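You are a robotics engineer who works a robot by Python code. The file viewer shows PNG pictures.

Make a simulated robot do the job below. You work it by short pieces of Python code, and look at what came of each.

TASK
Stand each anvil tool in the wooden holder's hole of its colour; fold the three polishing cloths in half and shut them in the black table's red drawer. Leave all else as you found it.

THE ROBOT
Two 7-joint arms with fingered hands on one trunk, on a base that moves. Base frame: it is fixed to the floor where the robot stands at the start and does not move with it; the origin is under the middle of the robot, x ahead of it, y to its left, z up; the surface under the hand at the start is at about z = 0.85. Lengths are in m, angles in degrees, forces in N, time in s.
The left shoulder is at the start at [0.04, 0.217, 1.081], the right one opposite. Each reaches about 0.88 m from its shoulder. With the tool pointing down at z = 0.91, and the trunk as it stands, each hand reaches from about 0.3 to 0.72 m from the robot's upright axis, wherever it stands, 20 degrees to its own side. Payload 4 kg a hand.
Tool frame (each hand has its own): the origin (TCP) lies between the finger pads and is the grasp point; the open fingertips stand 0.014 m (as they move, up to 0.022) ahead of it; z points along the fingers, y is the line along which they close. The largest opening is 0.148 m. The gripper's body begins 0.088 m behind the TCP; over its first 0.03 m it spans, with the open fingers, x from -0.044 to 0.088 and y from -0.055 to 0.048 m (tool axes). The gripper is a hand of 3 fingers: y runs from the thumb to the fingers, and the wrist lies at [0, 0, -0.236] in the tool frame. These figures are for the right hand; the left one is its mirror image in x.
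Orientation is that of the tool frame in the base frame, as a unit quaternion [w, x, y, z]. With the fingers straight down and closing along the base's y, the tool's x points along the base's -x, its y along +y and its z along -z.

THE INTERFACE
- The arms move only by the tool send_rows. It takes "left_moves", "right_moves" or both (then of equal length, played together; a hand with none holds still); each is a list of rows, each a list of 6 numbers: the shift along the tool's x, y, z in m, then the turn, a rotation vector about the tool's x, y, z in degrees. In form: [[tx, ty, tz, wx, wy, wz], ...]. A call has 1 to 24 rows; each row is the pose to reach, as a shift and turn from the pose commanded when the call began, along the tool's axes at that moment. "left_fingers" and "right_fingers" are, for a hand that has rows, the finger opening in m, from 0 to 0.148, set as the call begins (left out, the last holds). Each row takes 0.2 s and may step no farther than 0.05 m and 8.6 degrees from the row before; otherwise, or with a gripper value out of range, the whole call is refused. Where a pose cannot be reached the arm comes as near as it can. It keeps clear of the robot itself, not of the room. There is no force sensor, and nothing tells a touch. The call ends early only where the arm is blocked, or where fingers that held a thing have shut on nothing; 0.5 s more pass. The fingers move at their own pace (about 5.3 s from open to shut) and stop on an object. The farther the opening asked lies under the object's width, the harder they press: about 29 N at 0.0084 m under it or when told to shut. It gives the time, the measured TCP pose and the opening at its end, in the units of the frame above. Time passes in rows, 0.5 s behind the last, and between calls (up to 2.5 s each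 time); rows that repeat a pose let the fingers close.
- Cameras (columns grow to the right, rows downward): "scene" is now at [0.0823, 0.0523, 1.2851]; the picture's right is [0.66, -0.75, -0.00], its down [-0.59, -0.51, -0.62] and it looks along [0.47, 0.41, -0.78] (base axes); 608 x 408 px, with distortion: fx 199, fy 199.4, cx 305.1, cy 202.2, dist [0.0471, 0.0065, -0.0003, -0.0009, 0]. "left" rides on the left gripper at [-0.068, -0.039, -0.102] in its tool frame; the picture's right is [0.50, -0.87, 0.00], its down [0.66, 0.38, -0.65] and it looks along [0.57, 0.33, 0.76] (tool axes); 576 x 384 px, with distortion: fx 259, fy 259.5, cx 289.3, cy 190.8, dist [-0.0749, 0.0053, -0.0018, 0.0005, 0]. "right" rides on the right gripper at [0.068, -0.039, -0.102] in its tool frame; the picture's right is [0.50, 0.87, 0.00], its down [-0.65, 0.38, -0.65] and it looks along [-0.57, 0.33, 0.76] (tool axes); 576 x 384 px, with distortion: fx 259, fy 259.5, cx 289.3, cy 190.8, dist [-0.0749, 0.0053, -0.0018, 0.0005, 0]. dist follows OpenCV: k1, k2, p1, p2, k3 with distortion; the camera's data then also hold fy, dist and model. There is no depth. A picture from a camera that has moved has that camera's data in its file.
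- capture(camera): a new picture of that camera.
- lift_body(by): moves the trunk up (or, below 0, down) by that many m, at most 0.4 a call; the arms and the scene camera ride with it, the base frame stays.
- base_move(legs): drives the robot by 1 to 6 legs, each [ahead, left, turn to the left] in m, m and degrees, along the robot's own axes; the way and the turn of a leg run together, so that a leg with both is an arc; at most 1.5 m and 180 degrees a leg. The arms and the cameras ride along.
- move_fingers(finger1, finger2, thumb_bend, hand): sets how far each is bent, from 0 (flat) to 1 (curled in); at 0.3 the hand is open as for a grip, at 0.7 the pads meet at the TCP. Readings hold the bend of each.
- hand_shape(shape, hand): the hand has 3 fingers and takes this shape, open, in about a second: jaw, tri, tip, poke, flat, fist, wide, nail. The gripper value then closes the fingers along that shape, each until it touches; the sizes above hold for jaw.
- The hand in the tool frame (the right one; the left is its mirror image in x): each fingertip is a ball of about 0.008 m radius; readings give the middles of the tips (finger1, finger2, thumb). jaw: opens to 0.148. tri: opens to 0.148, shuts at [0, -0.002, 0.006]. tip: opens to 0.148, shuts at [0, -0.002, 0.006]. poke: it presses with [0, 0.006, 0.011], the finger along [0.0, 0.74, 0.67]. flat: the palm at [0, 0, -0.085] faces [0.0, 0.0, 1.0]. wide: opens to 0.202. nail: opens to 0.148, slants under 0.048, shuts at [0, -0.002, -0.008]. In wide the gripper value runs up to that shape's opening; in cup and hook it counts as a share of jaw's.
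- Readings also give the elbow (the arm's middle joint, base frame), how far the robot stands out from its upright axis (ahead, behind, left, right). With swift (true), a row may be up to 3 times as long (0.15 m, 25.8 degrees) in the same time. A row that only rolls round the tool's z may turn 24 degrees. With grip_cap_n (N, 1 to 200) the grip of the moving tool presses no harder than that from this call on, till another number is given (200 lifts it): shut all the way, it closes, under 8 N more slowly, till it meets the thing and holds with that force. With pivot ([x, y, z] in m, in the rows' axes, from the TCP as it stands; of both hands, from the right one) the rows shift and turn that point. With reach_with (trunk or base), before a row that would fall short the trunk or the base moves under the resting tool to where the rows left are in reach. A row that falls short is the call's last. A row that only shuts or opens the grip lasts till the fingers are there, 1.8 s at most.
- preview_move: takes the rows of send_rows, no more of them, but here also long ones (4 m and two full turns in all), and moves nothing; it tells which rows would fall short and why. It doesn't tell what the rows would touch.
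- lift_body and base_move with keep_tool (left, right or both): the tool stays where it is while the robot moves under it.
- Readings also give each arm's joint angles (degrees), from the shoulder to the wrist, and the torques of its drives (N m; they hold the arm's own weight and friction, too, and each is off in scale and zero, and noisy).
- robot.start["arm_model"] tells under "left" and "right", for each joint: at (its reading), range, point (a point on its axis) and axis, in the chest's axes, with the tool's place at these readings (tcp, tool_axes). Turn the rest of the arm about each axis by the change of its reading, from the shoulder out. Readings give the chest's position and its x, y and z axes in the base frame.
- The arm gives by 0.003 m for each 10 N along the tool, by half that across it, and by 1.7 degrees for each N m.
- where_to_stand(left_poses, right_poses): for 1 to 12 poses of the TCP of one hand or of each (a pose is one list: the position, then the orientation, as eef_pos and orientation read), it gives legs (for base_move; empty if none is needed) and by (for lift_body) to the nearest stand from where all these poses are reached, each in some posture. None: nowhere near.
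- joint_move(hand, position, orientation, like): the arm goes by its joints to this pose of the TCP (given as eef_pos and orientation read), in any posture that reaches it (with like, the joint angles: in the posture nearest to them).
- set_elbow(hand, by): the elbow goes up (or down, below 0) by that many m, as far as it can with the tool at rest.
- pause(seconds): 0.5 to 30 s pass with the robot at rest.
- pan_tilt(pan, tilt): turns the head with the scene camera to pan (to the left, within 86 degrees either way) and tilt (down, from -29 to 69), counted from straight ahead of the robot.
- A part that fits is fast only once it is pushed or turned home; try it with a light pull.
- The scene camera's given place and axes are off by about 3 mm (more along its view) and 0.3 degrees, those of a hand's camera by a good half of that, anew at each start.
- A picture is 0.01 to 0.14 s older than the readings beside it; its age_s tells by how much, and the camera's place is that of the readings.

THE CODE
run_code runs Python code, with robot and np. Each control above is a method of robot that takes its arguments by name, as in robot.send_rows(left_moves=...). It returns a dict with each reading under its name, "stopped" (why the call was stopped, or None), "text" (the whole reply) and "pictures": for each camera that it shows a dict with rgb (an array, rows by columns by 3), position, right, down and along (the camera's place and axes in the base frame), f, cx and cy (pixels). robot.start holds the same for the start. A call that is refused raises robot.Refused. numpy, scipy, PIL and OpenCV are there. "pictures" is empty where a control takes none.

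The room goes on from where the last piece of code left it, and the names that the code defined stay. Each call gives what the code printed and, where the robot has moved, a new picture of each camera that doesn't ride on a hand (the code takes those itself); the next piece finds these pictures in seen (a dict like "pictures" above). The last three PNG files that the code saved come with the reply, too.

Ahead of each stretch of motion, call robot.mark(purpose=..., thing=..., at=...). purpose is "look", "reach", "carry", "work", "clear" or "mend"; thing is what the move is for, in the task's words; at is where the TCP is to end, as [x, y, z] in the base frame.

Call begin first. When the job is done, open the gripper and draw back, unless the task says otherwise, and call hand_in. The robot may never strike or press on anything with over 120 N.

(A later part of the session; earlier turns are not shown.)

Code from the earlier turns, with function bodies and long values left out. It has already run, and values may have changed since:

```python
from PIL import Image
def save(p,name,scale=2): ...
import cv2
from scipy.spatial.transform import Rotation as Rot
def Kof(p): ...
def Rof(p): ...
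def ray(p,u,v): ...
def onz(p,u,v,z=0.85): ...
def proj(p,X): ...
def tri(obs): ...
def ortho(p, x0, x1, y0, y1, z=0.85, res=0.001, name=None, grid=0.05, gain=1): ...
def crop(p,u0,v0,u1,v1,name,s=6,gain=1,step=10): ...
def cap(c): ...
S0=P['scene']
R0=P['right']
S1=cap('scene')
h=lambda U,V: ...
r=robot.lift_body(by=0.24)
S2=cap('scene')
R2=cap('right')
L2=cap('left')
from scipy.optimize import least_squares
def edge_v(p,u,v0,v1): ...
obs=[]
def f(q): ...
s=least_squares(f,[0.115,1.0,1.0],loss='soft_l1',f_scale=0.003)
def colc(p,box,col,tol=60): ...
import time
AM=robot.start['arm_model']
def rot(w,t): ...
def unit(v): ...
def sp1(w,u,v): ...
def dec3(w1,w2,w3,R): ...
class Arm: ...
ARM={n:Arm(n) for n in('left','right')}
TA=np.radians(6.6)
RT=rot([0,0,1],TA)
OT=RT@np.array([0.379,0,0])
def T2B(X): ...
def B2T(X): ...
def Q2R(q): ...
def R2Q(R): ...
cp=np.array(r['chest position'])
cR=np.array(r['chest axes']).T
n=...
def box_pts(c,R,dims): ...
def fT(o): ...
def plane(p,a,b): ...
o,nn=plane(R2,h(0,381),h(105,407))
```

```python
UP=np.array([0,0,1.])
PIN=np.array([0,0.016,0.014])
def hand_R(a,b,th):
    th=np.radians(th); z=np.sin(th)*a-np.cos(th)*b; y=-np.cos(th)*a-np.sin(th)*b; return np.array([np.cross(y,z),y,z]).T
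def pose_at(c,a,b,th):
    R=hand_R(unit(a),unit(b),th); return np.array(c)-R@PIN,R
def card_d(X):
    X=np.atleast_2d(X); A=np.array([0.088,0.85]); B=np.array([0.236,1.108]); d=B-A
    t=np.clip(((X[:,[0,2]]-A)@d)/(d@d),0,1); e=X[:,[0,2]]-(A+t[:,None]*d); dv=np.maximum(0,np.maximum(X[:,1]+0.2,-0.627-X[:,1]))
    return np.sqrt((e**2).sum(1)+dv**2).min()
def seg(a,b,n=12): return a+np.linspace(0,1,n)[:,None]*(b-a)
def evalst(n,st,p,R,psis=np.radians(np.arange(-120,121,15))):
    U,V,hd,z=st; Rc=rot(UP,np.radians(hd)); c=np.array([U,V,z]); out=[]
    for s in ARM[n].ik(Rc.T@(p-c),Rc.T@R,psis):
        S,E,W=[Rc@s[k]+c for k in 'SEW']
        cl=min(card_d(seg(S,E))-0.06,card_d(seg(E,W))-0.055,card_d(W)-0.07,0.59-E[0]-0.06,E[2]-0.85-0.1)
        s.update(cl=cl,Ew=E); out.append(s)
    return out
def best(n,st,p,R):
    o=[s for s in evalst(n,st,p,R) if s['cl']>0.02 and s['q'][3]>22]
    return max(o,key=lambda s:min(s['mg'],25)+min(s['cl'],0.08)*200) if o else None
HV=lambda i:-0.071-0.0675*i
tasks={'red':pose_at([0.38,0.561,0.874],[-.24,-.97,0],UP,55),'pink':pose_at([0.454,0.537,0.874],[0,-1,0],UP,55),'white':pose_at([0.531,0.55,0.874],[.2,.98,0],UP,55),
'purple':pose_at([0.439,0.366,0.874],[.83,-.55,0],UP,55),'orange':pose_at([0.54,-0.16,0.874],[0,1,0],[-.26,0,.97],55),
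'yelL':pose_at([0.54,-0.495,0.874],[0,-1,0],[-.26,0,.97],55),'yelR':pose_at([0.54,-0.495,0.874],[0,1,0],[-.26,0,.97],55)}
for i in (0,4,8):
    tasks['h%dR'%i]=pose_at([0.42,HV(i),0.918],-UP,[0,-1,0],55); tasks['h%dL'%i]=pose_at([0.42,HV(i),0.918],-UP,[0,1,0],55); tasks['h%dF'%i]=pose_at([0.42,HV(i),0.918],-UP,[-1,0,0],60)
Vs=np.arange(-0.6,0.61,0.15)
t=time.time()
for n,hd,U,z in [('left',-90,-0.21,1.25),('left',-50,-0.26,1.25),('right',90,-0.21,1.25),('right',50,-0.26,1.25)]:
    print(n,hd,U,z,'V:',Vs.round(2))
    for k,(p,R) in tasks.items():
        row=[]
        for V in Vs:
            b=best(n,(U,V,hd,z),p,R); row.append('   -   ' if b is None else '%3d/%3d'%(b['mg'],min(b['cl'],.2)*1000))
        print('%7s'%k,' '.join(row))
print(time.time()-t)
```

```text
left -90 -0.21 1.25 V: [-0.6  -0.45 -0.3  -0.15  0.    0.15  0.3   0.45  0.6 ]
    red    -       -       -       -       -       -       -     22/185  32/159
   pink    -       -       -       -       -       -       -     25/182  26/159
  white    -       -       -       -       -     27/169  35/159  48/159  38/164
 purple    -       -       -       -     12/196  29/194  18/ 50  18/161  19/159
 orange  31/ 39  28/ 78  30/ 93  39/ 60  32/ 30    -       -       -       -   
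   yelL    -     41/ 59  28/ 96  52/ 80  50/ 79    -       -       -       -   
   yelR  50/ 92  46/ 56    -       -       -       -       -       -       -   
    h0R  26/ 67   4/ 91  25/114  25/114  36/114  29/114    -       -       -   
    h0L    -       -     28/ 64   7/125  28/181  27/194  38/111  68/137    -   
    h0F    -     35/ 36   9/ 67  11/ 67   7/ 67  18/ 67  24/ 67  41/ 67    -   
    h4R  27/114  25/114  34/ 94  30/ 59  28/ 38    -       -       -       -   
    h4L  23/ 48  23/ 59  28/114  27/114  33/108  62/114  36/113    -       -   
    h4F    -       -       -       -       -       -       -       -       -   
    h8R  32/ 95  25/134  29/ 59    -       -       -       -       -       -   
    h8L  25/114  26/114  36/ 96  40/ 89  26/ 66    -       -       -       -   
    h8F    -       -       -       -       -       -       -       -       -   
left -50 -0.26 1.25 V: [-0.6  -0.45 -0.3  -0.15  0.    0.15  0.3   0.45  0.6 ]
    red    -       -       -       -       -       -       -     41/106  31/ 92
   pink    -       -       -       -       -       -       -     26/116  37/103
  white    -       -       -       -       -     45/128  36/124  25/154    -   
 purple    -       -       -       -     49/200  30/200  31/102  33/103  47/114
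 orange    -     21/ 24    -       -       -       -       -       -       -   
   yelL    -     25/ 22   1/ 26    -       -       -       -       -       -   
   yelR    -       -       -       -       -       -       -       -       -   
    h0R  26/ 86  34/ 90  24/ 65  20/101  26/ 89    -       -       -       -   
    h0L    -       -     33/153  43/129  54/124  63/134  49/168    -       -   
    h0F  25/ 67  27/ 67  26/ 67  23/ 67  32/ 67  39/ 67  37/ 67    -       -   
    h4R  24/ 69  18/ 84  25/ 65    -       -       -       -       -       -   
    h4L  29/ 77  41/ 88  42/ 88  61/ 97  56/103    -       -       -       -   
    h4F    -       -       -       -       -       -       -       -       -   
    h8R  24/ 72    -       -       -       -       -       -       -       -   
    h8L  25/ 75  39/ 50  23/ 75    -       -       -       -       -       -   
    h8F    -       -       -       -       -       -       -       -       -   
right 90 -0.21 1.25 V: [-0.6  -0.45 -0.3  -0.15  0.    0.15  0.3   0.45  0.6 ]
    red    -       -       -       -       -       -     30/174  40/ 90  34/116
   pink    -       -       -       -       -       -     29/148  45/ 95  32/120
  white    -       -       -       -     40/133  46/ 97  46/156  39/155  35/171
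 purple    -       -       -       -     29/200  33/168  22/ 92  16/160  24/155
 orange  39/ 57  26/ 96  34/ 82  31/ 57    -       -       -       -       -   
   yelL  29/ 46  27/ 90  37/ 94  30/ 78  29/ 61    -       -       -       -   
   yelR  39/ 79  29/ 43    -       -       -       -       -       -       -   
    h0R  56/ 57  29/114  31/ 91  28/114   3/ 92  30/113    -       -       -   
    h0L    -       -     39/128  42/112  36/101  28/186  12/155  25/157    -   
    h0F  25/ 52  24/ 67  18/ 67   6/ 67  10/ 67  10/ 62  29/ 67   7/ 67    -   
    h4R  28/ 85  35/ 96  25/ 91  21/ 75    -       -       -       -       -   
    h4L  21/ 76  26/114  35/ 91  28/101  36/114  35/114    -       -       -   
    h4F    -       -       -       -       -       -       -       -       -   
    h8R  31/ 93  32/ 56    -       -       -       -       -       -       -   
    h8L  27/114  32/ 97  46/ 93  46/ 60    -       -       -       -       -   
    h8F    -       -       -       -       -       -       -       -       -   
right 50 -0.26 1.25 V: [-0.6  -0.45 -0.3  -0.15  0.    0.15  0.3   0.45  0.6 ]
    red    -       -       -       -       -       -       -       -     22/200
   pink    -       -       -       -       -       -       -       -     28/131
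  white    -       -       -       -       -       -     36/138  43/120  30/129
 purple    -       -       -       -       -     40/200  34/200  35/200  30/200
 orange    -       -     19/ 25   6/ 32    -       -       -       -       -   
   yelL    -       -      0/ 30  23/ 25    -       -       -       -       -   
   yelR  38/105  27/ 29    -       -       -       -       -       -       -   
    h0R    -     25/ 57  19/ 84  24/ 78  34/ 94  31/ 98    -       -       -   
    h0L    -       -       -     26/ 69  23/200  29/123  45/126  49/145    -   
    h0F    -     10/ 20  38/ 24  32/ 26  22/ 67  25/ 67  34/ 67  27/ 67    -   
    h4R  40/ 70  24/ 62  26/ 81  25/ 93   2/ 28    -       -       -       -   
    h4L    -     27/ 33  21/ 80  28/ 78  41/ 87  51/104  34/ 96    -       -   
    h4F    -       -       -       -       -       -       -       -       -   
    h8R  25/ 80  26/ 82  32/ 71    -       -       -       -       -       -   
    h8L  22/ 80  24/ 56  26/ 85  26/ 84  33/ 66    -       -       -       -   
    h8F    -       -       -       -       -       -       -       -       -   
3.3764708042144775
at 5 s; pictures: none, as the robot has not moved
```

```python
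print('right table',[B2T(onz(S2,*h(*uv),0.85)).round(2) for uv in [(1110,390),(1150,364),(1216,432)]])
def show(n,st,p,R,name=''):
    o=[s for s in evalst(n,st,p,R) if s['cl']>0.02 and s['mg']>8]
    print(name,st)
    for s in o: print('   psi %4d'%s['psi'],s['q'].round().astype(int),'mg %d cl %.3f'%(s['mg'],s['cl']),s['Ew'].round(2))
st=(-0.21,-0.22,-90,1.30)
show('left',st,*tasks['orange'],'orange pick')
show('left',st,*pose_at([0.42,HV(1),0.918],-UP,[-1,0,0],55),'h1F')
show('left',st,*pose_at([0.42,HV(1),0.918],-UP,[0,1,0],55),'h1L')
show('left',st,*pose_at([0.42,HV(2),0.918],-UP,[0,-1,0],55),'h2R')
show('left',st,*pose_at([0.42,HV(5),0.918],-UP,[-1,0,0],72),'h5F')
show('left',st,*tasks['yelL'],'yelL')
show('left',(-0.21,-0.42,-90,1.30),*tasks['yelR'],'yelR')
```

```text
right table [array([ 0.1 , -1.47,  0.85]), array([ 0.15, -1.68,  0.85]), array([-0.05, -1.5 ,  0.85])]
orange pick (-0.21, -0.22, -90, 1.3)
   psi  -75 [ -41   65   17   65   91 -128   25] mg 24 cl 0.038 [ 0.34 -0.18  1.17]
   psi  -59 [ -46   72    8   65   97 -117   24] mg 20 cl 0.064 [ 0.35 -0.2   1.2 ]
   psi  -45 [ -46   79   -5   65  103 -105   22] mg 19 cl 0.084 [ 0.36 -0.22  1.23]
   psi  -45 [ -46   79   -5   65 -143  105  136] mg 19 cl 0.084 [ 0.36 -0.22  1.23]
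   psi  -29 [-29  85 -35  65 109 -93  19] mg 36 cl 0.099 [ 0.37 -0.25  1.25]
   psi  -29 [ -29   85  -35   65 -126   93  144] mg 28 cl 0.099 [ 0.37 -0.25  1.25]
h1F (-0.21, -0.22, -90, 1.3)
h1L (-0.21, -0.22, -90, 1.3)
   psi -119 [ -55   17   91   81  125 -111  -46] mg 11 cl 0.140 [0.14 0.02 1.1 ]
   psi -119 [ -55   17   91   81 -127  111   62] mg 11 cl 0.140 [0.14 0.02 1.1 ]
   psi   59 [ 113   95  103   81  -56 -108 -140] mg 31 cl 0.115 [ 0.37 -0.2   1.27]
   psi   59 [113  95 103  81  54 108 -30] mg 44 cl 0.115 [ 0.37 -0.2   1.27]
h2R (-0.21, -0.22, -90, 1.3)
   psi  -90 [ -57   56   46   99  118 -145 -139] mg 8 cl 0.058 [ 0.32 -0.11  1.18]
   psi  -90 [ 123  124 -134   99  118 -145 -139] mg 12 cl 0.058 [ 0.32 -0.11  1.18]
   psi  -75 [ 109  117 -134   99  113 -124 -148] mg 13 cl 0.091 [ 0.34 -0.12  1.24]
   psi  -75 [ 109  117 -134   99 -154  124  -54] mg 10 cl 0.091 [ 0.34 -0.12  1.24]
   psi  -59 [  90  110 -128   99  112 -106 -154] mg 18 cl 0.114 [ 0.35 -0.15  1.28]
   psi  -59 [  90  110 -128   99 -136  106  -41] mg 19 cl 0.114 [ 0.35 -0.15  1.28]
   psi  -45 [  62  105 -112   99  112  -90 -159] mg 12 cl 0.114 [ 0.36 -0.19  1.32]
   psi  -45 [  62  105 -112   99 -121   90  -32] mg 34 cl 0.114 [ 0.36 -0.19  1.32]
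   psi  -29 [  22  104  -85   99 -107   74  -26] mg 43 cl 0.114 [ 0.37 -0.24  1.36]
   psi  -14 [-14 107 -61  99 -93  58 -23] mg 40 cl 0.114 [ 0.36 -0.29  1.38]
   psi    0 [142  67 130  99 -76  44 -25] mg 16 cl 0.114 [ 0.35 -0.34  1.38]
   psi    0 [-38 113 -50  99 -76  44 -25] mg 27 cl 0.114 [ 0.35 -0.34  1.38]
   psi   14 [125  61 134  99 143 -32 161] mg 11 cl 0.114 [ 0.33 -0.4   1.38]
   psi   14 [125  61 134  99 -53  32 -35] mg 12 cl 0.114 [ 0.33 -0.4   1.38]
   psi   14 [-55 119 -46  99 143 -32 161] mg 10 cl 0.114 [ 0.33 -0.4   1.38]
   psi   14 [-55 119 -46  99 -53  32 -35] mg 10 cl 0.114 [ 0.33 -0.4   1.38]
   psi   29 [112  54 134  99 -19  25 -61] mg 12 cl 0.114 [ 0.31 -0.45  1.36]
   psi   45 [ 100   47  132   99 -146  -27   99] mg 15 cl 0.104 [ 0.29 -0.49  1.32]
   psi   45 [100  47 132  99  20  27 -95] mg 15 cl 0.104 [ 0.29 -0.49  1.32]
   psi   59 [  90   41  128   99 -117  -36   80] mg 19 cl 0.083 [ 0.26 -0.52  1.28]
   psi   59 [  90   41  128   99   45   36 -118] mg 19 cl 0.083 [ 0.26 -0.52  1.28]
   psi   75 [ 79  35 123  99 -97 -50  74] mg 24 cl 0.051 [ 0.23 -0.53  1.24]
   psi   75 [  79   35  123   99   57   50 -132] mg 24 cl 0.051 [ 0.23 -0.53  1.24]
h5F (-0.21, -0.22, -90, 1.3)
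   psi  -90 [ -58   61   43  118   82 -103  131] mg 8 cl 0.031 [ 0.33 -0.13  1.2 ]
   psi  -90 [ 122  119 -137  118   82 -103  131] mg 10 cl 0.031 [ 0.33 -0.13  1.2 ]
   psi  -75 [ 103  111 -129  118   80  -88  134] mg 17 cl 0.031 [ 0.35 -0.15  1.26]
   psi  -75 [ 103  111 -129  118 -152   88  -98] mg 12 cl 0.031 [ 0.35 -0.15  1.26]
   psi  -59 [  72  106 -110  118   76  -73  137] mg 25 cl 0.031 [ 0.36 -0.18  1.31]
   psi  -59 [  72  106 -110  118 -145   73  -84] mg 19 cl 0.031 [ 0.36 -0.18  1.31]
   psi  -45 [ 29 105 -78 118  71 -59 142] mg 25 cl 0.031 [ 0.36 -0.23  1.36]
   psi  -45 [  29  105  -78  118 -141   59  -70] mg 23 cl 0.031 [ 0.36 -0.23  1.36]
   psi  -29 [ -6 110 -55 118  64 -46 150] mg 22 cl 0.031 [ 0.36 -0.28  1.4 ]
   psi  -29 [  -6  110  -55  118 -140   46  -54] mg 24 cl 0.031 [ 0.36 -0.28  1.4 ]
   psi  -14 [152  63 135 118  51 -33 164] mg 8 cl 0.031 [ 0.34 -0.34  1.42]
   psi  -14 [ 152   63  135  118 -146   33  -33] mg 11 cl 0.031 [ 0.34 -0.34  1.42]
   psi  -14 [-28 117 -45 118  51 -33 164] mg 8 cl 0.031 [ 0.34 -0.34  1.42]
   psi  -14 [ -28  117  -45  118 -146   33  -33] mg 18 cl 0.031 [ 0.34 -0.34  1.42]
   psi   14 [ 126   47  137  118   -6  -23 -129] mg 9 cl 0.031 [ 0.28 -0.46  1.42]
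   psi   14 [ -54  133  -43  118   -6  -23 -129] mg 11 cl 0.031 [ 0.28 -0.46  1.42]
   psi   29 [115  39 134 118 -30 -30 -94] mg 12 cl 0.031 [ 0.25 -0.51  1.4 ]
   psi   29 [115  39 134 118 134  30  71] mg 12 cl 0.031 [ 0.25 -0.51  1.4 ]
   psi   45 [105  31 130 118 -39 -42 -71] mg 16 cl 0.031 [ 0.21 -0.55  1.36]
   psi   45 [105  31 130 118 119  42  87] mg 16 cl 0.031 [ 0.21 -0.55  1.36]
   psi   59 [ 95  24 125 118 -40 -55 -54] mg 22 cl 0.031 [ 0.18 -0.58  1.31]
   psi   59 [ 95  24 125 118 111  55  97] mg 22 cl 0.031 [ 0.18 -0.58  1.31]
   psi   75 [ 85  18 118 118 -37 -69 -40] mg 25 cl 0.028 [ 0.15 -0.59  1.26]
   psi   75 [ 85  18 118 118 105  69 102] mg 25 cl 0.028 [ 0.15 -0.59  1.26]
yelL (-0.21, -0.22, -90, 1.3)
   psi  -75 [ -52   60   28   68  -29   29 -118] mg 14 cl 0.043 [ 0.33 -0.14  1.17]
yelR (-0.21, -0.42, -90, 1.3)
   psi  -75 [  11   70  -36   48  100 -130   27] mg 33 cl 0.033 [ 0.34 -0.51  1.17]
   psi  -59 [  24   73  -61   48  109 -121   25] mg 43 cl 0.051 [ 0.35 -0.52  1.19]
   psi  -59 [  24   73  -61   48 -154  121  122] mg 10 cl 0.051 [ 0.35 -0.52  1.19]
   psi  -45 [  42   74  -93   48  117 -111   21] mg 45 cl 0.065 [ 0.35 -0.54  1.21]
   psi  -45 [  42   74  -93   48 -135  111  129] mg 28 cl 0.065 [ 0.35 -0.54  1.21]
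   psi  -29 [  59   73 -124   48  126 -102   17] mg 23 cl 0.075 [ 0.35 -0.56  1.22]
   psi  -29 [  59   73 -124   48 -117  102  134] mg 23 cl 0.075 [ 0.35 -0.56  1.22]
at 5 s; pictures: none, as the robot has not moved
```

```python
for z in (0.2,0.25,0.3): print(z,[onz(L2,*uv,z).round(3) for uv in [(406,42),(420,97),(425,105),(408,95.5),(383,70),(400,109),(430,118)]])
ims=[ortho(L2,-0.3,0.4,-0.2,0.4,z=z,res=0.0015,grid=0.05,gain=2.2) for z in (0.7,0.85,1.0)]
Image.fromarray(np.hstack(ims)).save('a.png')
for p in (S1,S2):
    pts=[(440,658),(651,606),(698,612),(756,655),(380,690),(305,790),(832,790)] if p is S1 else [(432,714),(663,654),(714,659),(772,700),(360,755),(322,805),(832,805)]
    print(p['position'],[ (onz(p,*h(*uv),p['position'][2]-0.4)-p['position']).round(3)[:2] for uv in pts])
```

```text
0.2 [array([0.108, 0.145, 0.2  ]), array([-0.14 ,  0.147,  0.2  ]), array([-0.188,  0.135,  0.2  ]), array([-0.107,  0.193,  0.2  ]), array([0.05 , 0.257, 0.2  ]), array([-0.151,  0.241,  0.2  ]), array([-0.264,  0.127,  0.2  ])]
0.25 [array([0.126, 0.158, 0.25 ]), array([-0.111,  0.16 ,  0.25 ]), array([-0.157,  0.149,  0.25 ]), array([-0.079,  0.204,  0.25 ]), array([0.071, 0.265, 0.25 ]), array([-0.122,  0.25 ,  0.25 ]), array([-0.229,  0.142,  0.25 ])]
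0.3 [array([0.144, 0.171, 0.3  ]), array([-0.081,  0.174,  0.3  ]), array([-0.125,  0.163,  0.3  ]), array([-0.051,  0.215,  0.3  ]), array([0.091, 0.274, 0.3  ]), array([-0.092,  0.259,  0.3  ]), array([-0.194,  0.156,  0.3  ])]
[ 0.1071 -0.0147  1.298 ] [array([0.143, 0.119]), array([ 0.145, -0.071]), array([ 0.131, -0.113]), array([ 0.088, -0.15 ]), array([0.131, 0.164]), array([0.084, 0.199]), array([ 0.005, -0.162])]
[ 0.1083 -0.0142  1.5376] [array([0.105, 0.121]), array([ 0.105, -0.07 ]), array([ 0.093, -0.112]), array([ 0.058, -0.147]), array([0.093, 0.168]), array([0.073, 0.185]), array([-0.001, -0.157])]
at 5 s; pictures: a.png
```

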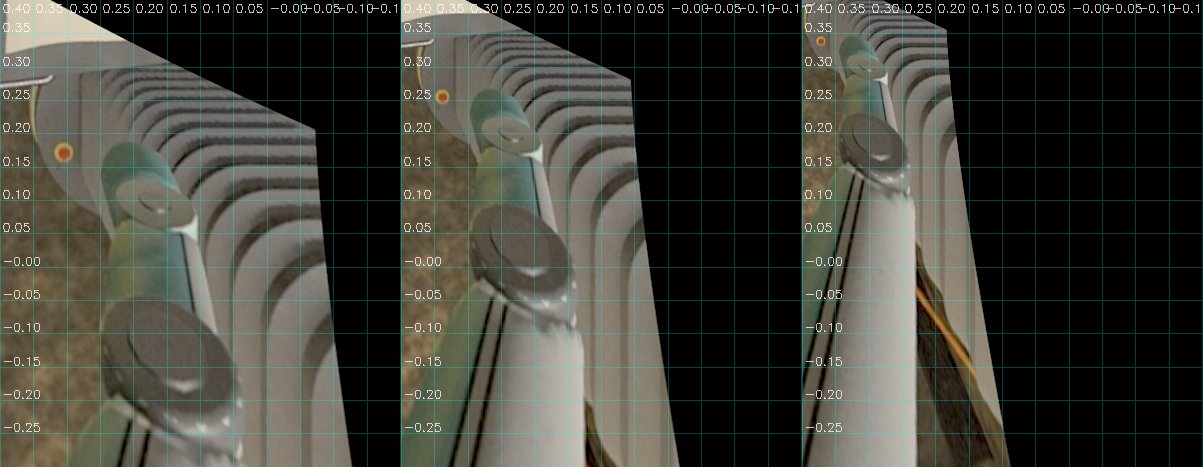

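```python
def reach(n,st,p,R):
    U,V,hd,z=st; Rc=rot(UP,np.radians(hd)); return np.linalg.norm(p+R@ARM[n].wt-(np.array([U,V,z])+Rc@ARM[n].S))
tk={'orange':tasks['orange'],'yelL':tasks['yelL'],'yelR':tasks['yelR'],'blueL':pose_at([0.537,-0.345,0.874],[0,-1,0],[-.26,0,.97],55),'blueR':pose_at([0.537,-0.345,0.874],[0,1,0],[-.26,0,.97],55),
'h1L':pose_at([0.42,HV(1),0.918],-UP,[0,1,0],55),'h1F':pose_at([0.42,HV(1),0.918],-UP,[-1,0,0],55),'h2R':pose_at([0.42,HV(2),0.918],-UP,[0,-1,0],55),'h5L':pose_at([0.42,HV(5),0.918],-UP,[0,1,0],55),'h5R':pose_at([0.42,HV(5),0.918],-UP,[0,-1,0],55)}
Vs=np.arange(-0.5,0.01,0.05)
for hd,U,z in [(-75,-0.228,1.32),(-75,-0.228,1.26),(-85,-0.205,1.32)]:
    print(hd,U,z,Vs.round(2))
    for k,(p,R) in tk.items():
        row=[]
        for V in Vs:
            st=(U,V,hd,z); o=[s for s in evalst('left',st,p,R) if s['cl']>0.02 and s['mg']>8]
            row.append('%.2f:%2d'%(reach('left',st,p,R),len({round(s['psi']) for s in o})))
        print('%7s'%k,' '.join(row))
```

```text
-75 -0.228 1.32 [-0.5  -0.45 -0.4  -0.35 -0.3  -0.25 -0.2  -0.15 -0.1  -0.05 -0.  ]
 orange 0.60: 5 0.60: 5 0.59: 5 0.59: 5 0.60: 5 0.60: 4 0.62: 4 0.63: 4 0.65: 0 0.68: 0 0.70: 0
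   yelL 0.62: 6 0.60: 5 0.60: 6 0.59: 5 0.59: 5 0.60: 6 0.60: 5 0.61: 6 0.63: 6 0.65: 0 0.67: 0
   yelR 0.63: 4 0.65: 0 0.67: 0 0.69: 0 0.72: 0 0.75: 0 0.78: 0 0.82: 0 0.85: 0 0.89: 0 0.92: 0
  blueL 0.67: 0 0.65: 0 0.63: 8 0.61: 7 0.60: 8 0.59: 8 0.59: 8 0.59: 8 0.59: 8 0.60: 7 0.61: 7
  blueR 0.59: 5 0.60: 4 0.61: 4 0.63: 4 0.64: 2 0.67: 0 0.69: 0 0.72: 0 0.75: 0 0.78: 0 0.81: 0
    h1L 0.69: 0 0.66: 0 0.62: 8 0.59: 4 0.56: 4 0.54: 8 0.52:14 0.50:15 0.49:15 0.48:15 0.48:13
    h1F 0.48: 0 0.45: 0 0.42: 0 0.39: 0 0.37: 0 0.36: 0 0.35: 0 0.35: 0 0.35: 0 0.36: 0 0.38: 0
    h2R 0.49:11 0.48:11 0.48:11 0.48:10 0.49: 8 0.50: 8 0.51: 6 0.53: 6 0.56: 6 0.58: 7 0.61: 7
    h5L 0.53: 6 0.51:12 0.50:13 0.49:13 0.48:14 0.48:12 0.48:10 0.49:10 0.51: 8 0.53: 8 0.55: 8
    h5R 0.49: 9 0.50: 7 0.51: 6 0.53: 6 0.56: 6 0.59: 7 0.62: 7 0.65: 0 0.68: 0 0.72: 0 0.76: 0
-75 -0.228 1.26 [-0.5  -0.45 -0.4  -0.35 -0.3  -0.25 -0.2  -0.15 -0.1  -0.05 -0.  ]
 orange 0.58: 1 0.57: 2 0.56: 3 0.56: 3 0.57: 3 0.58: 3 0.59: 4 0.61: 3 0.63: 2 0.65: 0 0.68: 0
   yelL 0.59: 0 0.58: 1 0.57: 2 0.56: 3 0.56: 3 0.57: 4 0.58: 5 0.59: 7 0.60: 6 0.62: 6 0.65: 0
   yelR 0.60: 4 0.62: 2 0.64: 0 0.67: 0 0.70: 0 0.73: 0 0.76: 0 0.80: 0 0.83: 0 0.87: 0 0.91: 0
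  blueL 0.65: 0 0.63: 3 0.61: 0 0.59: 3 0.58: 4 0.57: 6 0.56: 7 0.56: 8 0.56: 7 0.57: 7 0.59: 7
  blueR 0.56: 3 0.57: 3 0.58: 3 0.60: 2 0.62: 2 0.64: 0 0.67: 0 0.70: 0 0.73: 0 0.76: 0 0.79: 0
    h1L 0.67: 0 0.64: 7 0.60: 5 0.57: 5 0.54: 9 0.52:12 0.50:13 0.48:14 0.47:14 0.46:14 0.46:14
    h1F 0.46: 0 0.43: 0 0.39: 0 0.37: 0 0.34: 0 0.33: 0 0.32: 0 0.31: 0 0.32: 0 0.33: 0 0.35: 0
    h2R 0.47:11 0.46:10 0.46:11 0.46:12 0.46:12 0.48:11 0.49:10 0.51: 6 0.54: 5 0.57: 5 0.60: 5
    h5L 0.51:12 0.49:12 0.47:13 0.46:13 0.46:14 0.46:14 0.46:14 0.47:12 0.49:12 0.51: 9 0.53: 7
    h5R 0.46:12 0.48:11 0.49: 9 0.51: 6 0.54: 5 0.57: 5 0.60: 5 0.63: 5 0.67: 0 0.70: 0 0.74: 0
-85 -0.205 1.32 [-0.5  -0.45 -0.4  -0.35 -0.3  -0.25 -0.2  -0.15 -0.1  -0.05 -0.  ]
 orange 0.59: 2 0.58: 2 0.57: 2 0.57: 3 0.57: 5 0.58: 5 0.59: 6 0.60: 5 0.62: 5 0.64: 4 0.66: 0
   yelL 0.61: 3 0.59: 2 0.58: 2 0.57: 2 0.57: 4 0.57: 6 0.58: 6 0.59: 7 0.60: 7 0.62: 7 0.64: 7
   yelR 0.60: 8 0.61: 6 0.63: 5 0.66: 0 0.68: 0 0.71: 0 0.74: 0 0.77: 0 0.81: 0 0.85: 0 0.88: 0
  blueL 0.68: 0 0.65: 0 0.63: 4 0.61: 4 0.59: 4 0.58: 5 0.57: 5 0.57: 6 0.57: 8 0.57: 8 0.58: 8
  blueR 0.57: 5 0.57: 6 0.58: 6 0.59: 5 0.61: 5 0.63: 5 0.65: 0 0.68: 0 0.71: 0 0.74: 0 0.77: 0
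    h1L 0.70: 0 0.67: 0 0.63: 5 0.60: 6 0.57: 4 0.54: 2 0.51: 2 0.49: 4 0.48:13 0.47:14 0.46:15
    h1F 0.50: 0 0.46: 0 0.43: 0 0.40: 0 0.37: 0 0.35: 0 0.34: 0 0.33: 0 0.33: 0 0.33: 0 0.35: 0
    h2R 0.48: 6 0.47:11 0.46:11 0.46:13 0.46:13 0.47: 9 0.48: 8 0.50: 8 0.52: 6 0.55: 6 0.57: 6
    h5L 0.53: 0 0.51: 2 0.49: 5 0.47:11 0.46:13 0.46:15 0.46:15 0.47:11 0.48:11 0.49:11 0.52: 8
    h5R 0.46:14 0.47:10 0.48: 8 0.50: 8 0.52: 6 0.55: 6 0.58: 6 0.61: 7 0.64: 9 0.68: 0 0.71: 0
at 5 s; pictures: none, as the robot has not moved
```

```python
ST=dict(r)
def upd(r):
    global ST; ST=dict(r)
    if r.get('stopped'): print('STOPPED:',r['stopped'])
    return r
def base_T():
    x,y,hd=ST['robot x, y, heading']; X=B2T([x,y,0]); return X[0],X[1],hd-np.degrees(TA)
def status(n='left'):
    p=B2T(ST[n+'_eef_pos']); R=RT.T@Q2R(ST[n+'_orientation']); E=B2T(ST[n+'_elbow']); W=p+R@ARM[n].wt
    print('t',ST['t'],'base',np.round(base_T(),3),'chest z',ST['chest position'][2]); print(n,'tcp',p.round(4),'q',ST[n+'_joint angles'],'elbow',E.round(3),'wrist',W.round(3),'forearm-card %.3f'%card_d(seg(E,W)),'w',ST[n+'_gripper_width'],ST[n+'_bend'],ST[n+'_fingertips'])
def legto(U,V):
    u,v,hd=base_T(); d=rot(UP,-np.radians(hd))@np.array([U-u,V-v,0]); return [float(d[0]),float(d[1]),0.]
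robot.mark(purpose='reach',thing='orange anvil tool',at=T2B([0.33,-0.65,1.2]).tolist())
u,v,hd=base_T(); d=rot(UP,np.radians(80))@np.array([-0.218-u,-0.28-v,0])
upd(robot.base_move(legs=[[0,0,float(-80-hd)],[float(d[0]),float(d[1]),0]])); status()
upd(robot.pan_tilt(pan=80,tilt=52))
S3=cap('scene'); L3=cap('left'); R3=cap('right'); save(S3,'a.png'); save(L3,'b.png'); save(R3,'c.png')
```

```text
t 11.9 base [ -0.213  -0.282 -78.3  ] chest z 1.3198
left tcp [ 0.3423 -0.6119  1.2001] q [-26.0, 125.4, 14.3, 94.8, -84.1, 87.1, -102.8] elbow [ 0.318 -0.336  1.503] wrist [ 0.343 -0.612  1.436] forearm-card 0.345 w 0.148 [0.3, 0.3, 0.3] [[-0.0716, 0.0406, 0.0061], [0.0718, 0.0414, 0.0064], [0.001, -0.0824, 0.0066]]
at 14 s; pictures: scene, a.png, b.png, c.png
```

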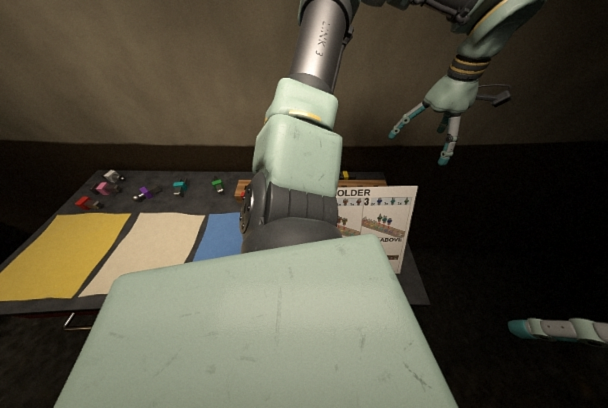

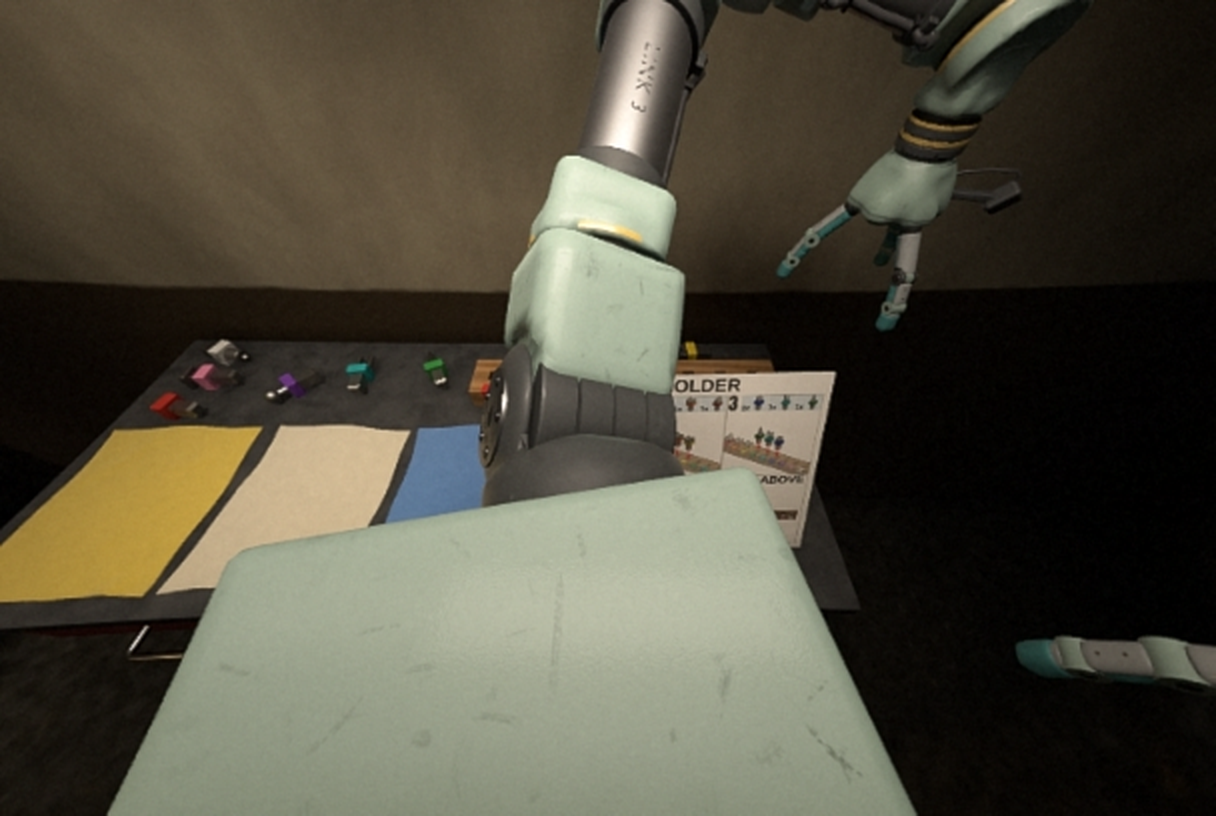

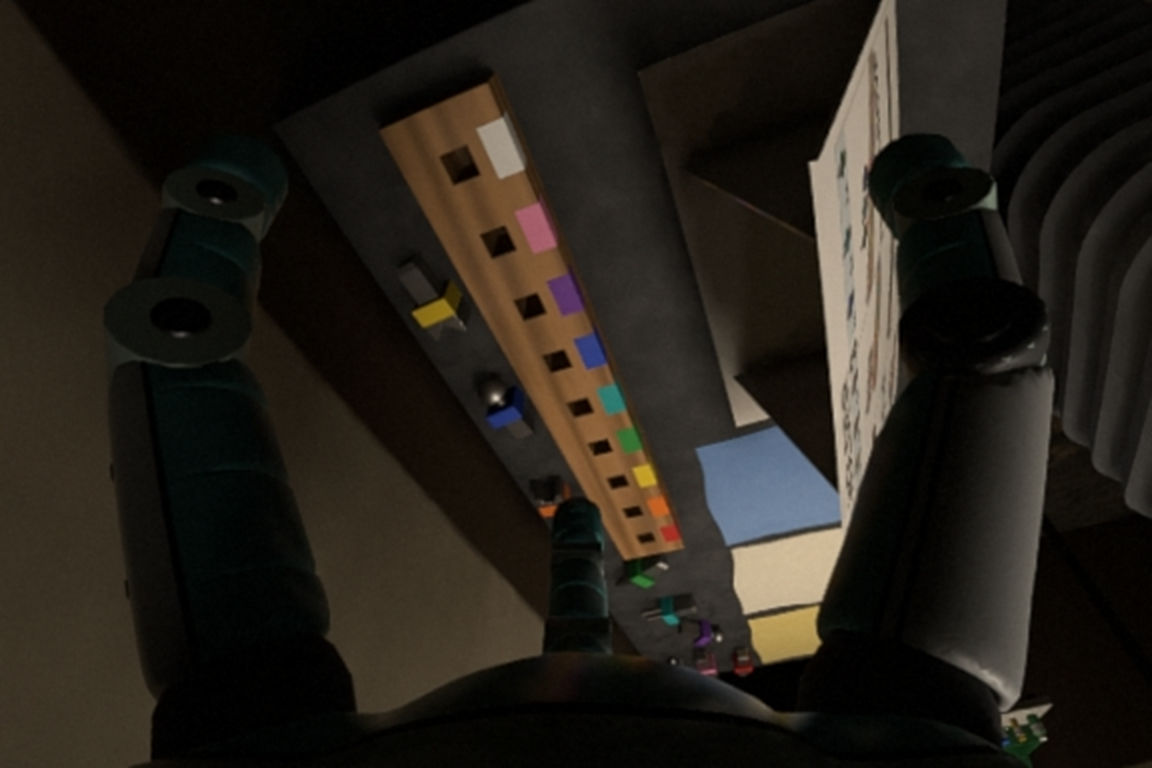

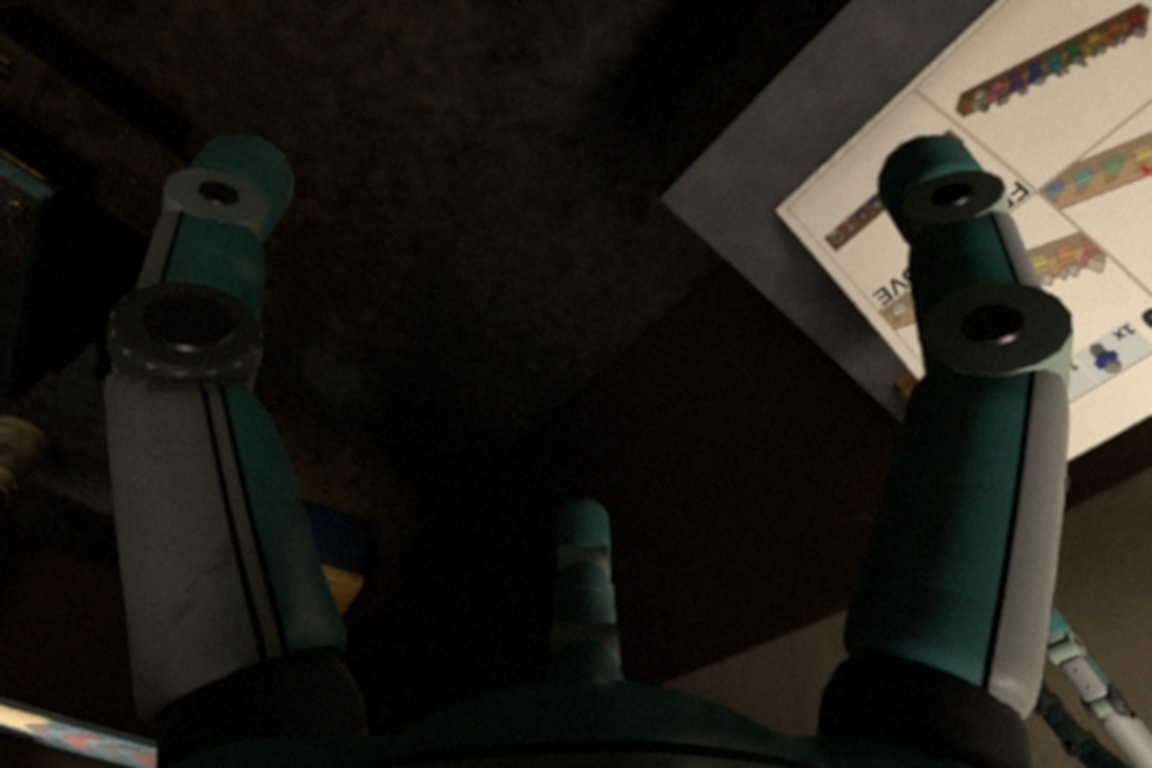

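```python
def pT(p):
    q=dict(p); q['position']=B2T(p['position'])
    for k in('right','down','along'): q[k]=np.array(p[k])@RT
    return q
def capT(c='left',n=3):
    ps=[cap(c) for _ in range(n)]; p=pT(ps[-1]); p['rgb']=np.mean([q['rgb'] for q in ps],0).round().astype(np.uint8); return p
L3=capT('left',6); S3=pT(S3)
crop(L3,130,20,330,190,'a.png',s=7,gain=1.8)
crop(L3,200,160,400,345,'b.png',s=7,gain=1.8)
ortho(L3,0.2,0.65,-0.75,0.05,z=0.9,res=0.0006,name='c.png',gain=1.8)
print([onz(L3,*h(*uv)).round(3) for uv in [(275,127),(545,531),(639,72),(736,426)]],[onz(S3,*h(*uv)).round(3) for uv in [(193,341),(768,346),(860,609)]])
```

```text
[array([ 0.593, -0.662,  0.85 ]), array([ 0.587, -0.043,  0.85 ]), array([ 0.297, -0.601,  0.85 ]), array([ 0.277, -0.183,  0.85 ])] [array([0.555, 0.687, 0.85 ]), array([ 0.584, -0.658,  0.85 ]), array([ 0.018, -0.672,  0.85 ])]
at 14 s; pictures: a.png, b.png, c.png
```

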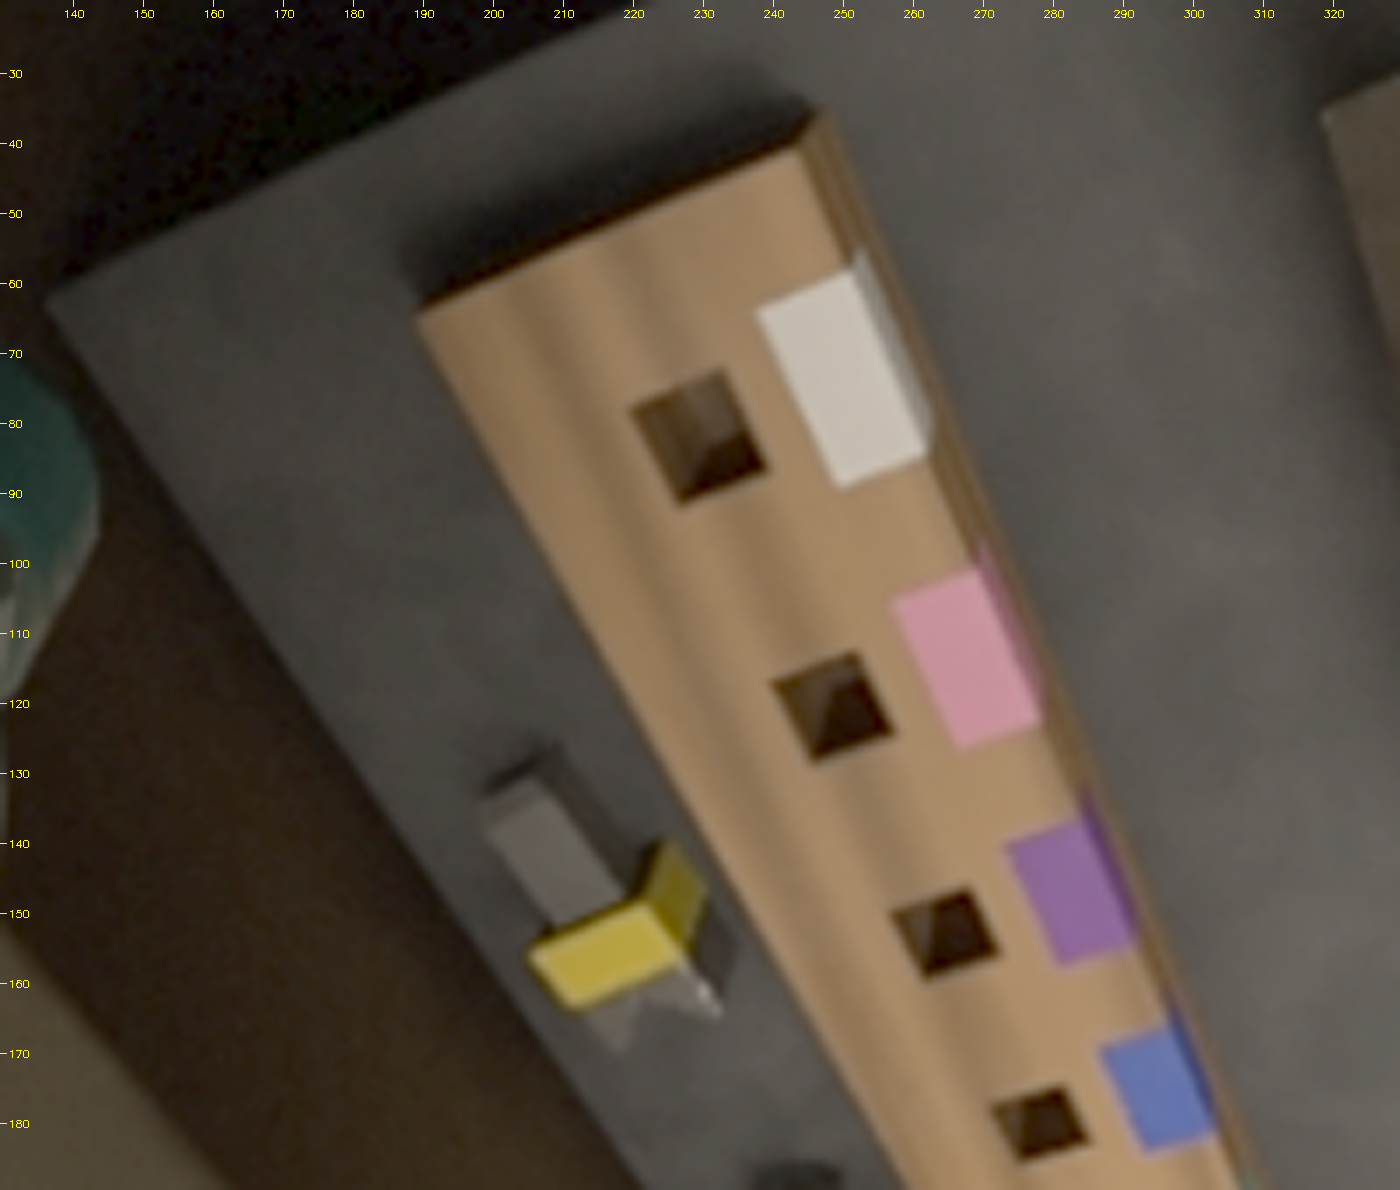

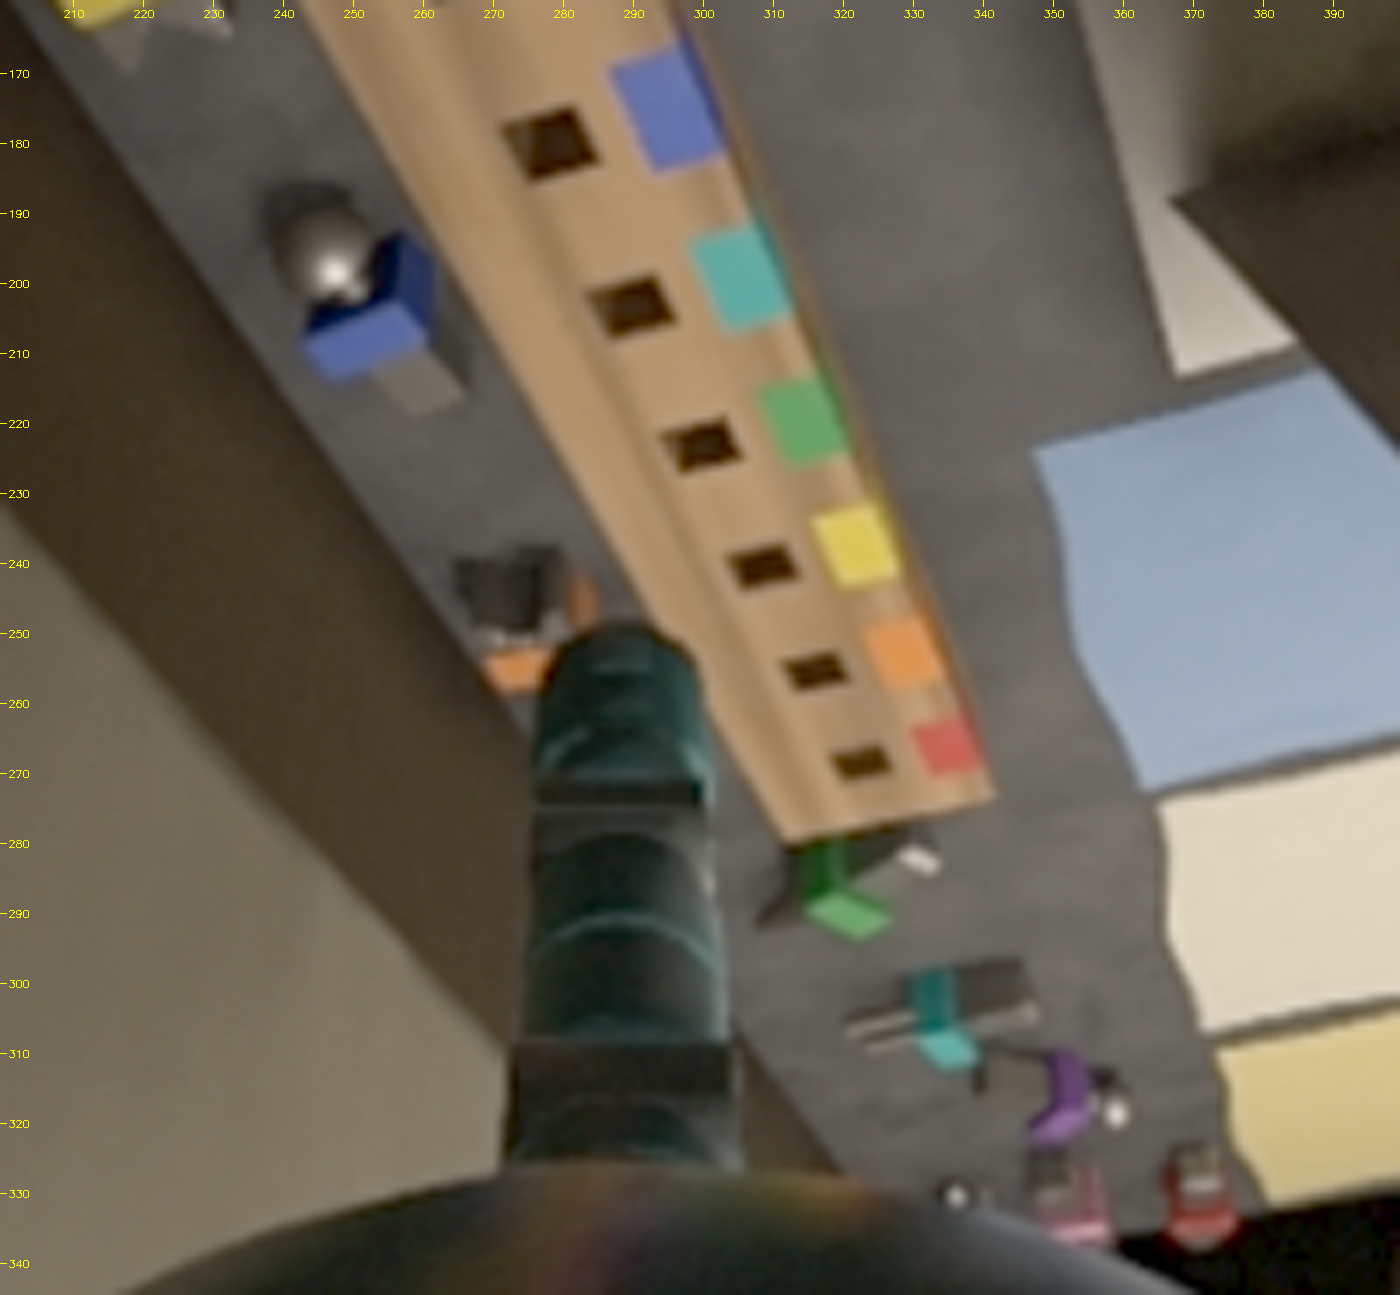

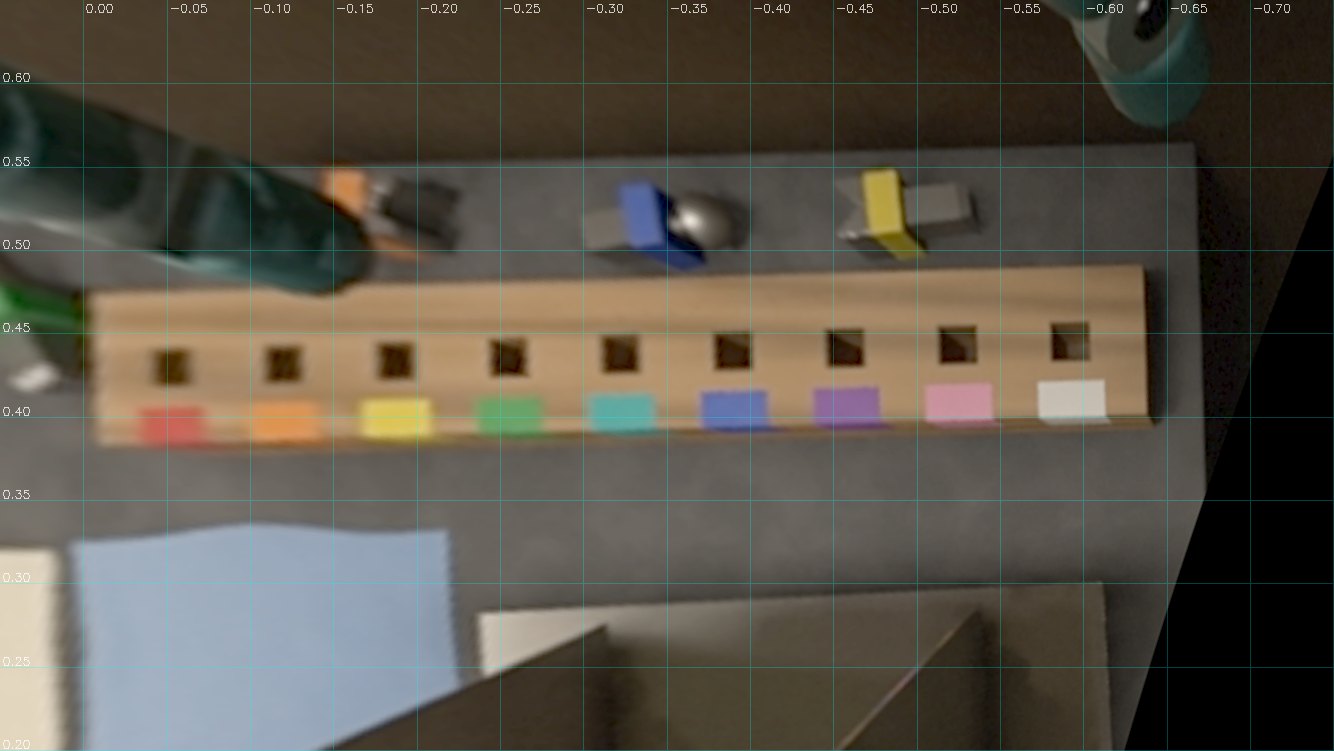

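```python
from scipy.ndimage import map_coordinates, gaussian_filter
def prep(p):
    if 'G' not in p:
        a=np.sqrt(p['rgb'].astype(float)/255.); p['G']=np.stack([gaussian_filter(a[...,i],0.6) for i in range(3)],-1)
    return p['G']
def samp(G,uv): return np.stack([map_coordinates(G[...,i],[uv[...,1],uv[...,0]],order=1,mode='nearest') for i in range(3)],-1)
def hand_mask(p,uv):
    m=p.get('mask')
    ok=(uv[:,0]>3)&(uv[:,0]<p['rgb'].shape[1]-4)&(uv[:,1]>3)&(uv[:,1]<p['rgb'].shape[0]-4)
    if m is not None:
        i=np.clip(uv.round().astype(int),0,[m.shape[1]-1,m.shape[0]-1]); ok&=~m[i[:,1],i[:,0]]
    return ok
def efit(model,x0,pics,free=None,rs=(5,3,2,1.5,1.5),thr=0.008,prior=None,verbose=True):
    # model(x)-> pts(N,3),dirs(N,3), vis(cam)->bool(N)
    x=np.array(x0,float); free=list(range(len(x))) if free is None else free
    for rr in rs:
        X,D,vis=model(x); data=[]
        for p in pics:
            G=prep(p); uv=proj(p,X); idx=np.where(vis(np.array(p['position']))&hand_mask(p,uv))[0]
            if len(idx)==0: continue
            uv=uv[idx]; t=proj(p,X[idx]+1e-4*D[idx])-uv; t/=np.linalg.norm(t,axis=1)[:,None]+1e-12; nn=np.stack([-t[:,1],t[:,0]],1)
            s=np.arange(-rr-.5,rr+.51,0.25); c=sum(samp(G,uv[:,None]+s[None,:,None]*nn[:,None]+k*t[:,None]) for k in(-1,0,1))/3
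            g=np.linalg.norm(c[:,4:]-c[:,:-4],axis=2); s2=s[2:-2]; j=np.argmax(g*np.exp(-.5*(s2/(1.3*rr))**2),1)
            for _ in range(3):
                jj=np.clip(j,1,len(s2)-2); ar=np.arange(len(j)); j=np.clip(jj+np.argmax(np.stack([g[ar,jj-1],g[ar,jj],g[ar,jj+1]],1),1)-1,0,len(s2)-1)
            gm=g[ar,j]; ok=(gm>thr)&(j>0)&(j<len(s2)-1); jj=np.clip(j,1,len(s2)-2)
            den=g[ar,jj-1]-2*g[ar,jj]+g[ar,jj+1]; off=s2[j]+0.25*np.clip(0.5*(g[ar,jj-1]-g[ar,jj+1])/np.minimum(den,-1e-9),-1,1)
            data.append((p,idx[ok],(uv+off[:,None]*nn)[ok],nn[ok],np.sqrt(np.clip(gm[ok]/0.05,0,1))))
        def res(y):
            z=x.copy(); z[free]=y; X=model(z)[0]
            o=[w*((proj(p,X[i])-m)*nn).sum(1) for p,i,m,nn,w in data if len(i)]
            if prior: o.append(np.array(prior(z)))
            return np.concatenate(o)
        so=least_squares(res,x[free],loss='cauchy',f_scale=max(0.4,rr/4),x_scale='jac'); x[free]=so.x
    if verbose: print('fit n=%d med=%.2f in=%.2f'%(len(so.fun),np.median(np.abs(so.fun)),np.mean(np.abs(so.fun)<0.6)),x.round(4))
    return x
def overlay(p,ms,name=None,s=5,pad=25,gain=1.7,box=None):
    uvs=[]
    for X,D,vis in ms:
        uv=proj(p,X); uvs.append(uv[vis(np.array(p['position']))&hand_mask(p,uv)])
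    uv=np.vstack(uvs); H,W=p['rgb'].shape[:2]
    if box is None: box=(int(max(0,uv[:,0].min()-pad)),int(max(0,uv[:,1].min()-pad)),int(min(W,uv[:,0].max()+pad)),int(min(H,uv[:,1].max()+pad)))
    s=min(s,max(1,1300//(box[2]-box[0])),max(1,1100//(box[3]-box[1])))
    im=crop(p,*box,None,s=s,gain=gain,step=20)
    for u,v in uv: cv2.circle(im,(int((u-box[0]+.5)*s),int((v-box[1]+.5)*s)),1,(0,255,0),-1)
    if name: Image.fromarray(im).save(name)
    return im
def side(ims,name):
    H=max(i.shape[0] for i in ims); Image.fromarray(np.hstack([np.pad(i,((0,H-i.shape[0]),(0,4),(0,0))) for i in ims])).save(name)
def segpts(A,B,n):
    t=(np.arange(n)+1)/(n+1); return A+t[:,None]*(B-A),np.tile(unit(B-A),(n,1))
def holder_model(x,holes=range(9)):
    U,V,yaw,z,pitch,s,wd,e=x; R=rot(UP,np.radians(yaw)); P=[];D=[]
    def rect(c,a,b,n1,n2):
        cs=[np.array([c[0]+i*a/2,c[1]+j*b/2,0]) for i,j in[(-1,-1),(1,-1),(1,1),(-1,1)]]
        for k in range(4):
            p,d=segpts(cs[k],cs[(k+1)%4],n1 if k%2==0 else n2); P.append(p); D.append(d)
    for i in holes: rect((0,-(i-4)*pitch),s,s,4,4)
    rect((0,0),wd,8*pitch+2*e,8,27)
    P=np.vstack(P); D=np.vstack(D); keep=~((P[:,0]<-wd/2+1e-6))
    return P@R.T+[U,V,z],D@R.T,(lambda c:keep)
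FMASK=np.zeros((384,576),np.uint8)
for poly in [[(95,65),(146,65),(135,140),(128,180),(178,315),(178,355),(270,325),(272,245),(305,245),(308,325),(398,355),(408,310),(448,180),(432,80),(460,62),(498,85),(528,160),(515,360),(505,384),(72,384),(48,160),(80,90)]]:
    cv2.fillPoly(FMASK,[np.array(poly)],1)
FMASK=cv2.dilate(FMASK,np.ones((5,5)))>0
L3['mask']=FMASK
HX=efit(holder_model,[0.4385,-0.322,1.6,0.9,0.0675,0.0225,0.09,0.044],[L3],free=[0,1,2,4,5,6,7])
overlay(L3,[holder_model(HX)],'a.png')
print('bottom corner',onz(L3,247.3,35),'top',[onz(L3,243.8,41,z).round(4) for z in(0.895,0.9,0.905)])
print('wall by dado',[onz(L3,*h(*uv),0.994).round(3) for uv in[(12,0),(130,157),(400,462),(540,618)]])
```

```text
fit n=178 med=0.15 in=1.00 [ 0.4376 -0.3221  1.6392  0.9     0.0675  0.0219  0.0899  0.045 ]
bottom corner [ 0.40262439 -0.63703997  0.85      ] top [array([ 0.4021, -0.6366,  0.895 ]), array([ 0.4011, -0.6372,  0.9   ]), array([ 0.4001, -0.6378,  0.905 ])]
wall by dado [array([ 0.602, -0.779,  0.994]), array([ 0.603, -0.689,  0.994]), array([ 0.588, -0.394,  0.994]), array([ 0.583, -0.056,  0.994])]
at 14 s; pictures: a.png
```

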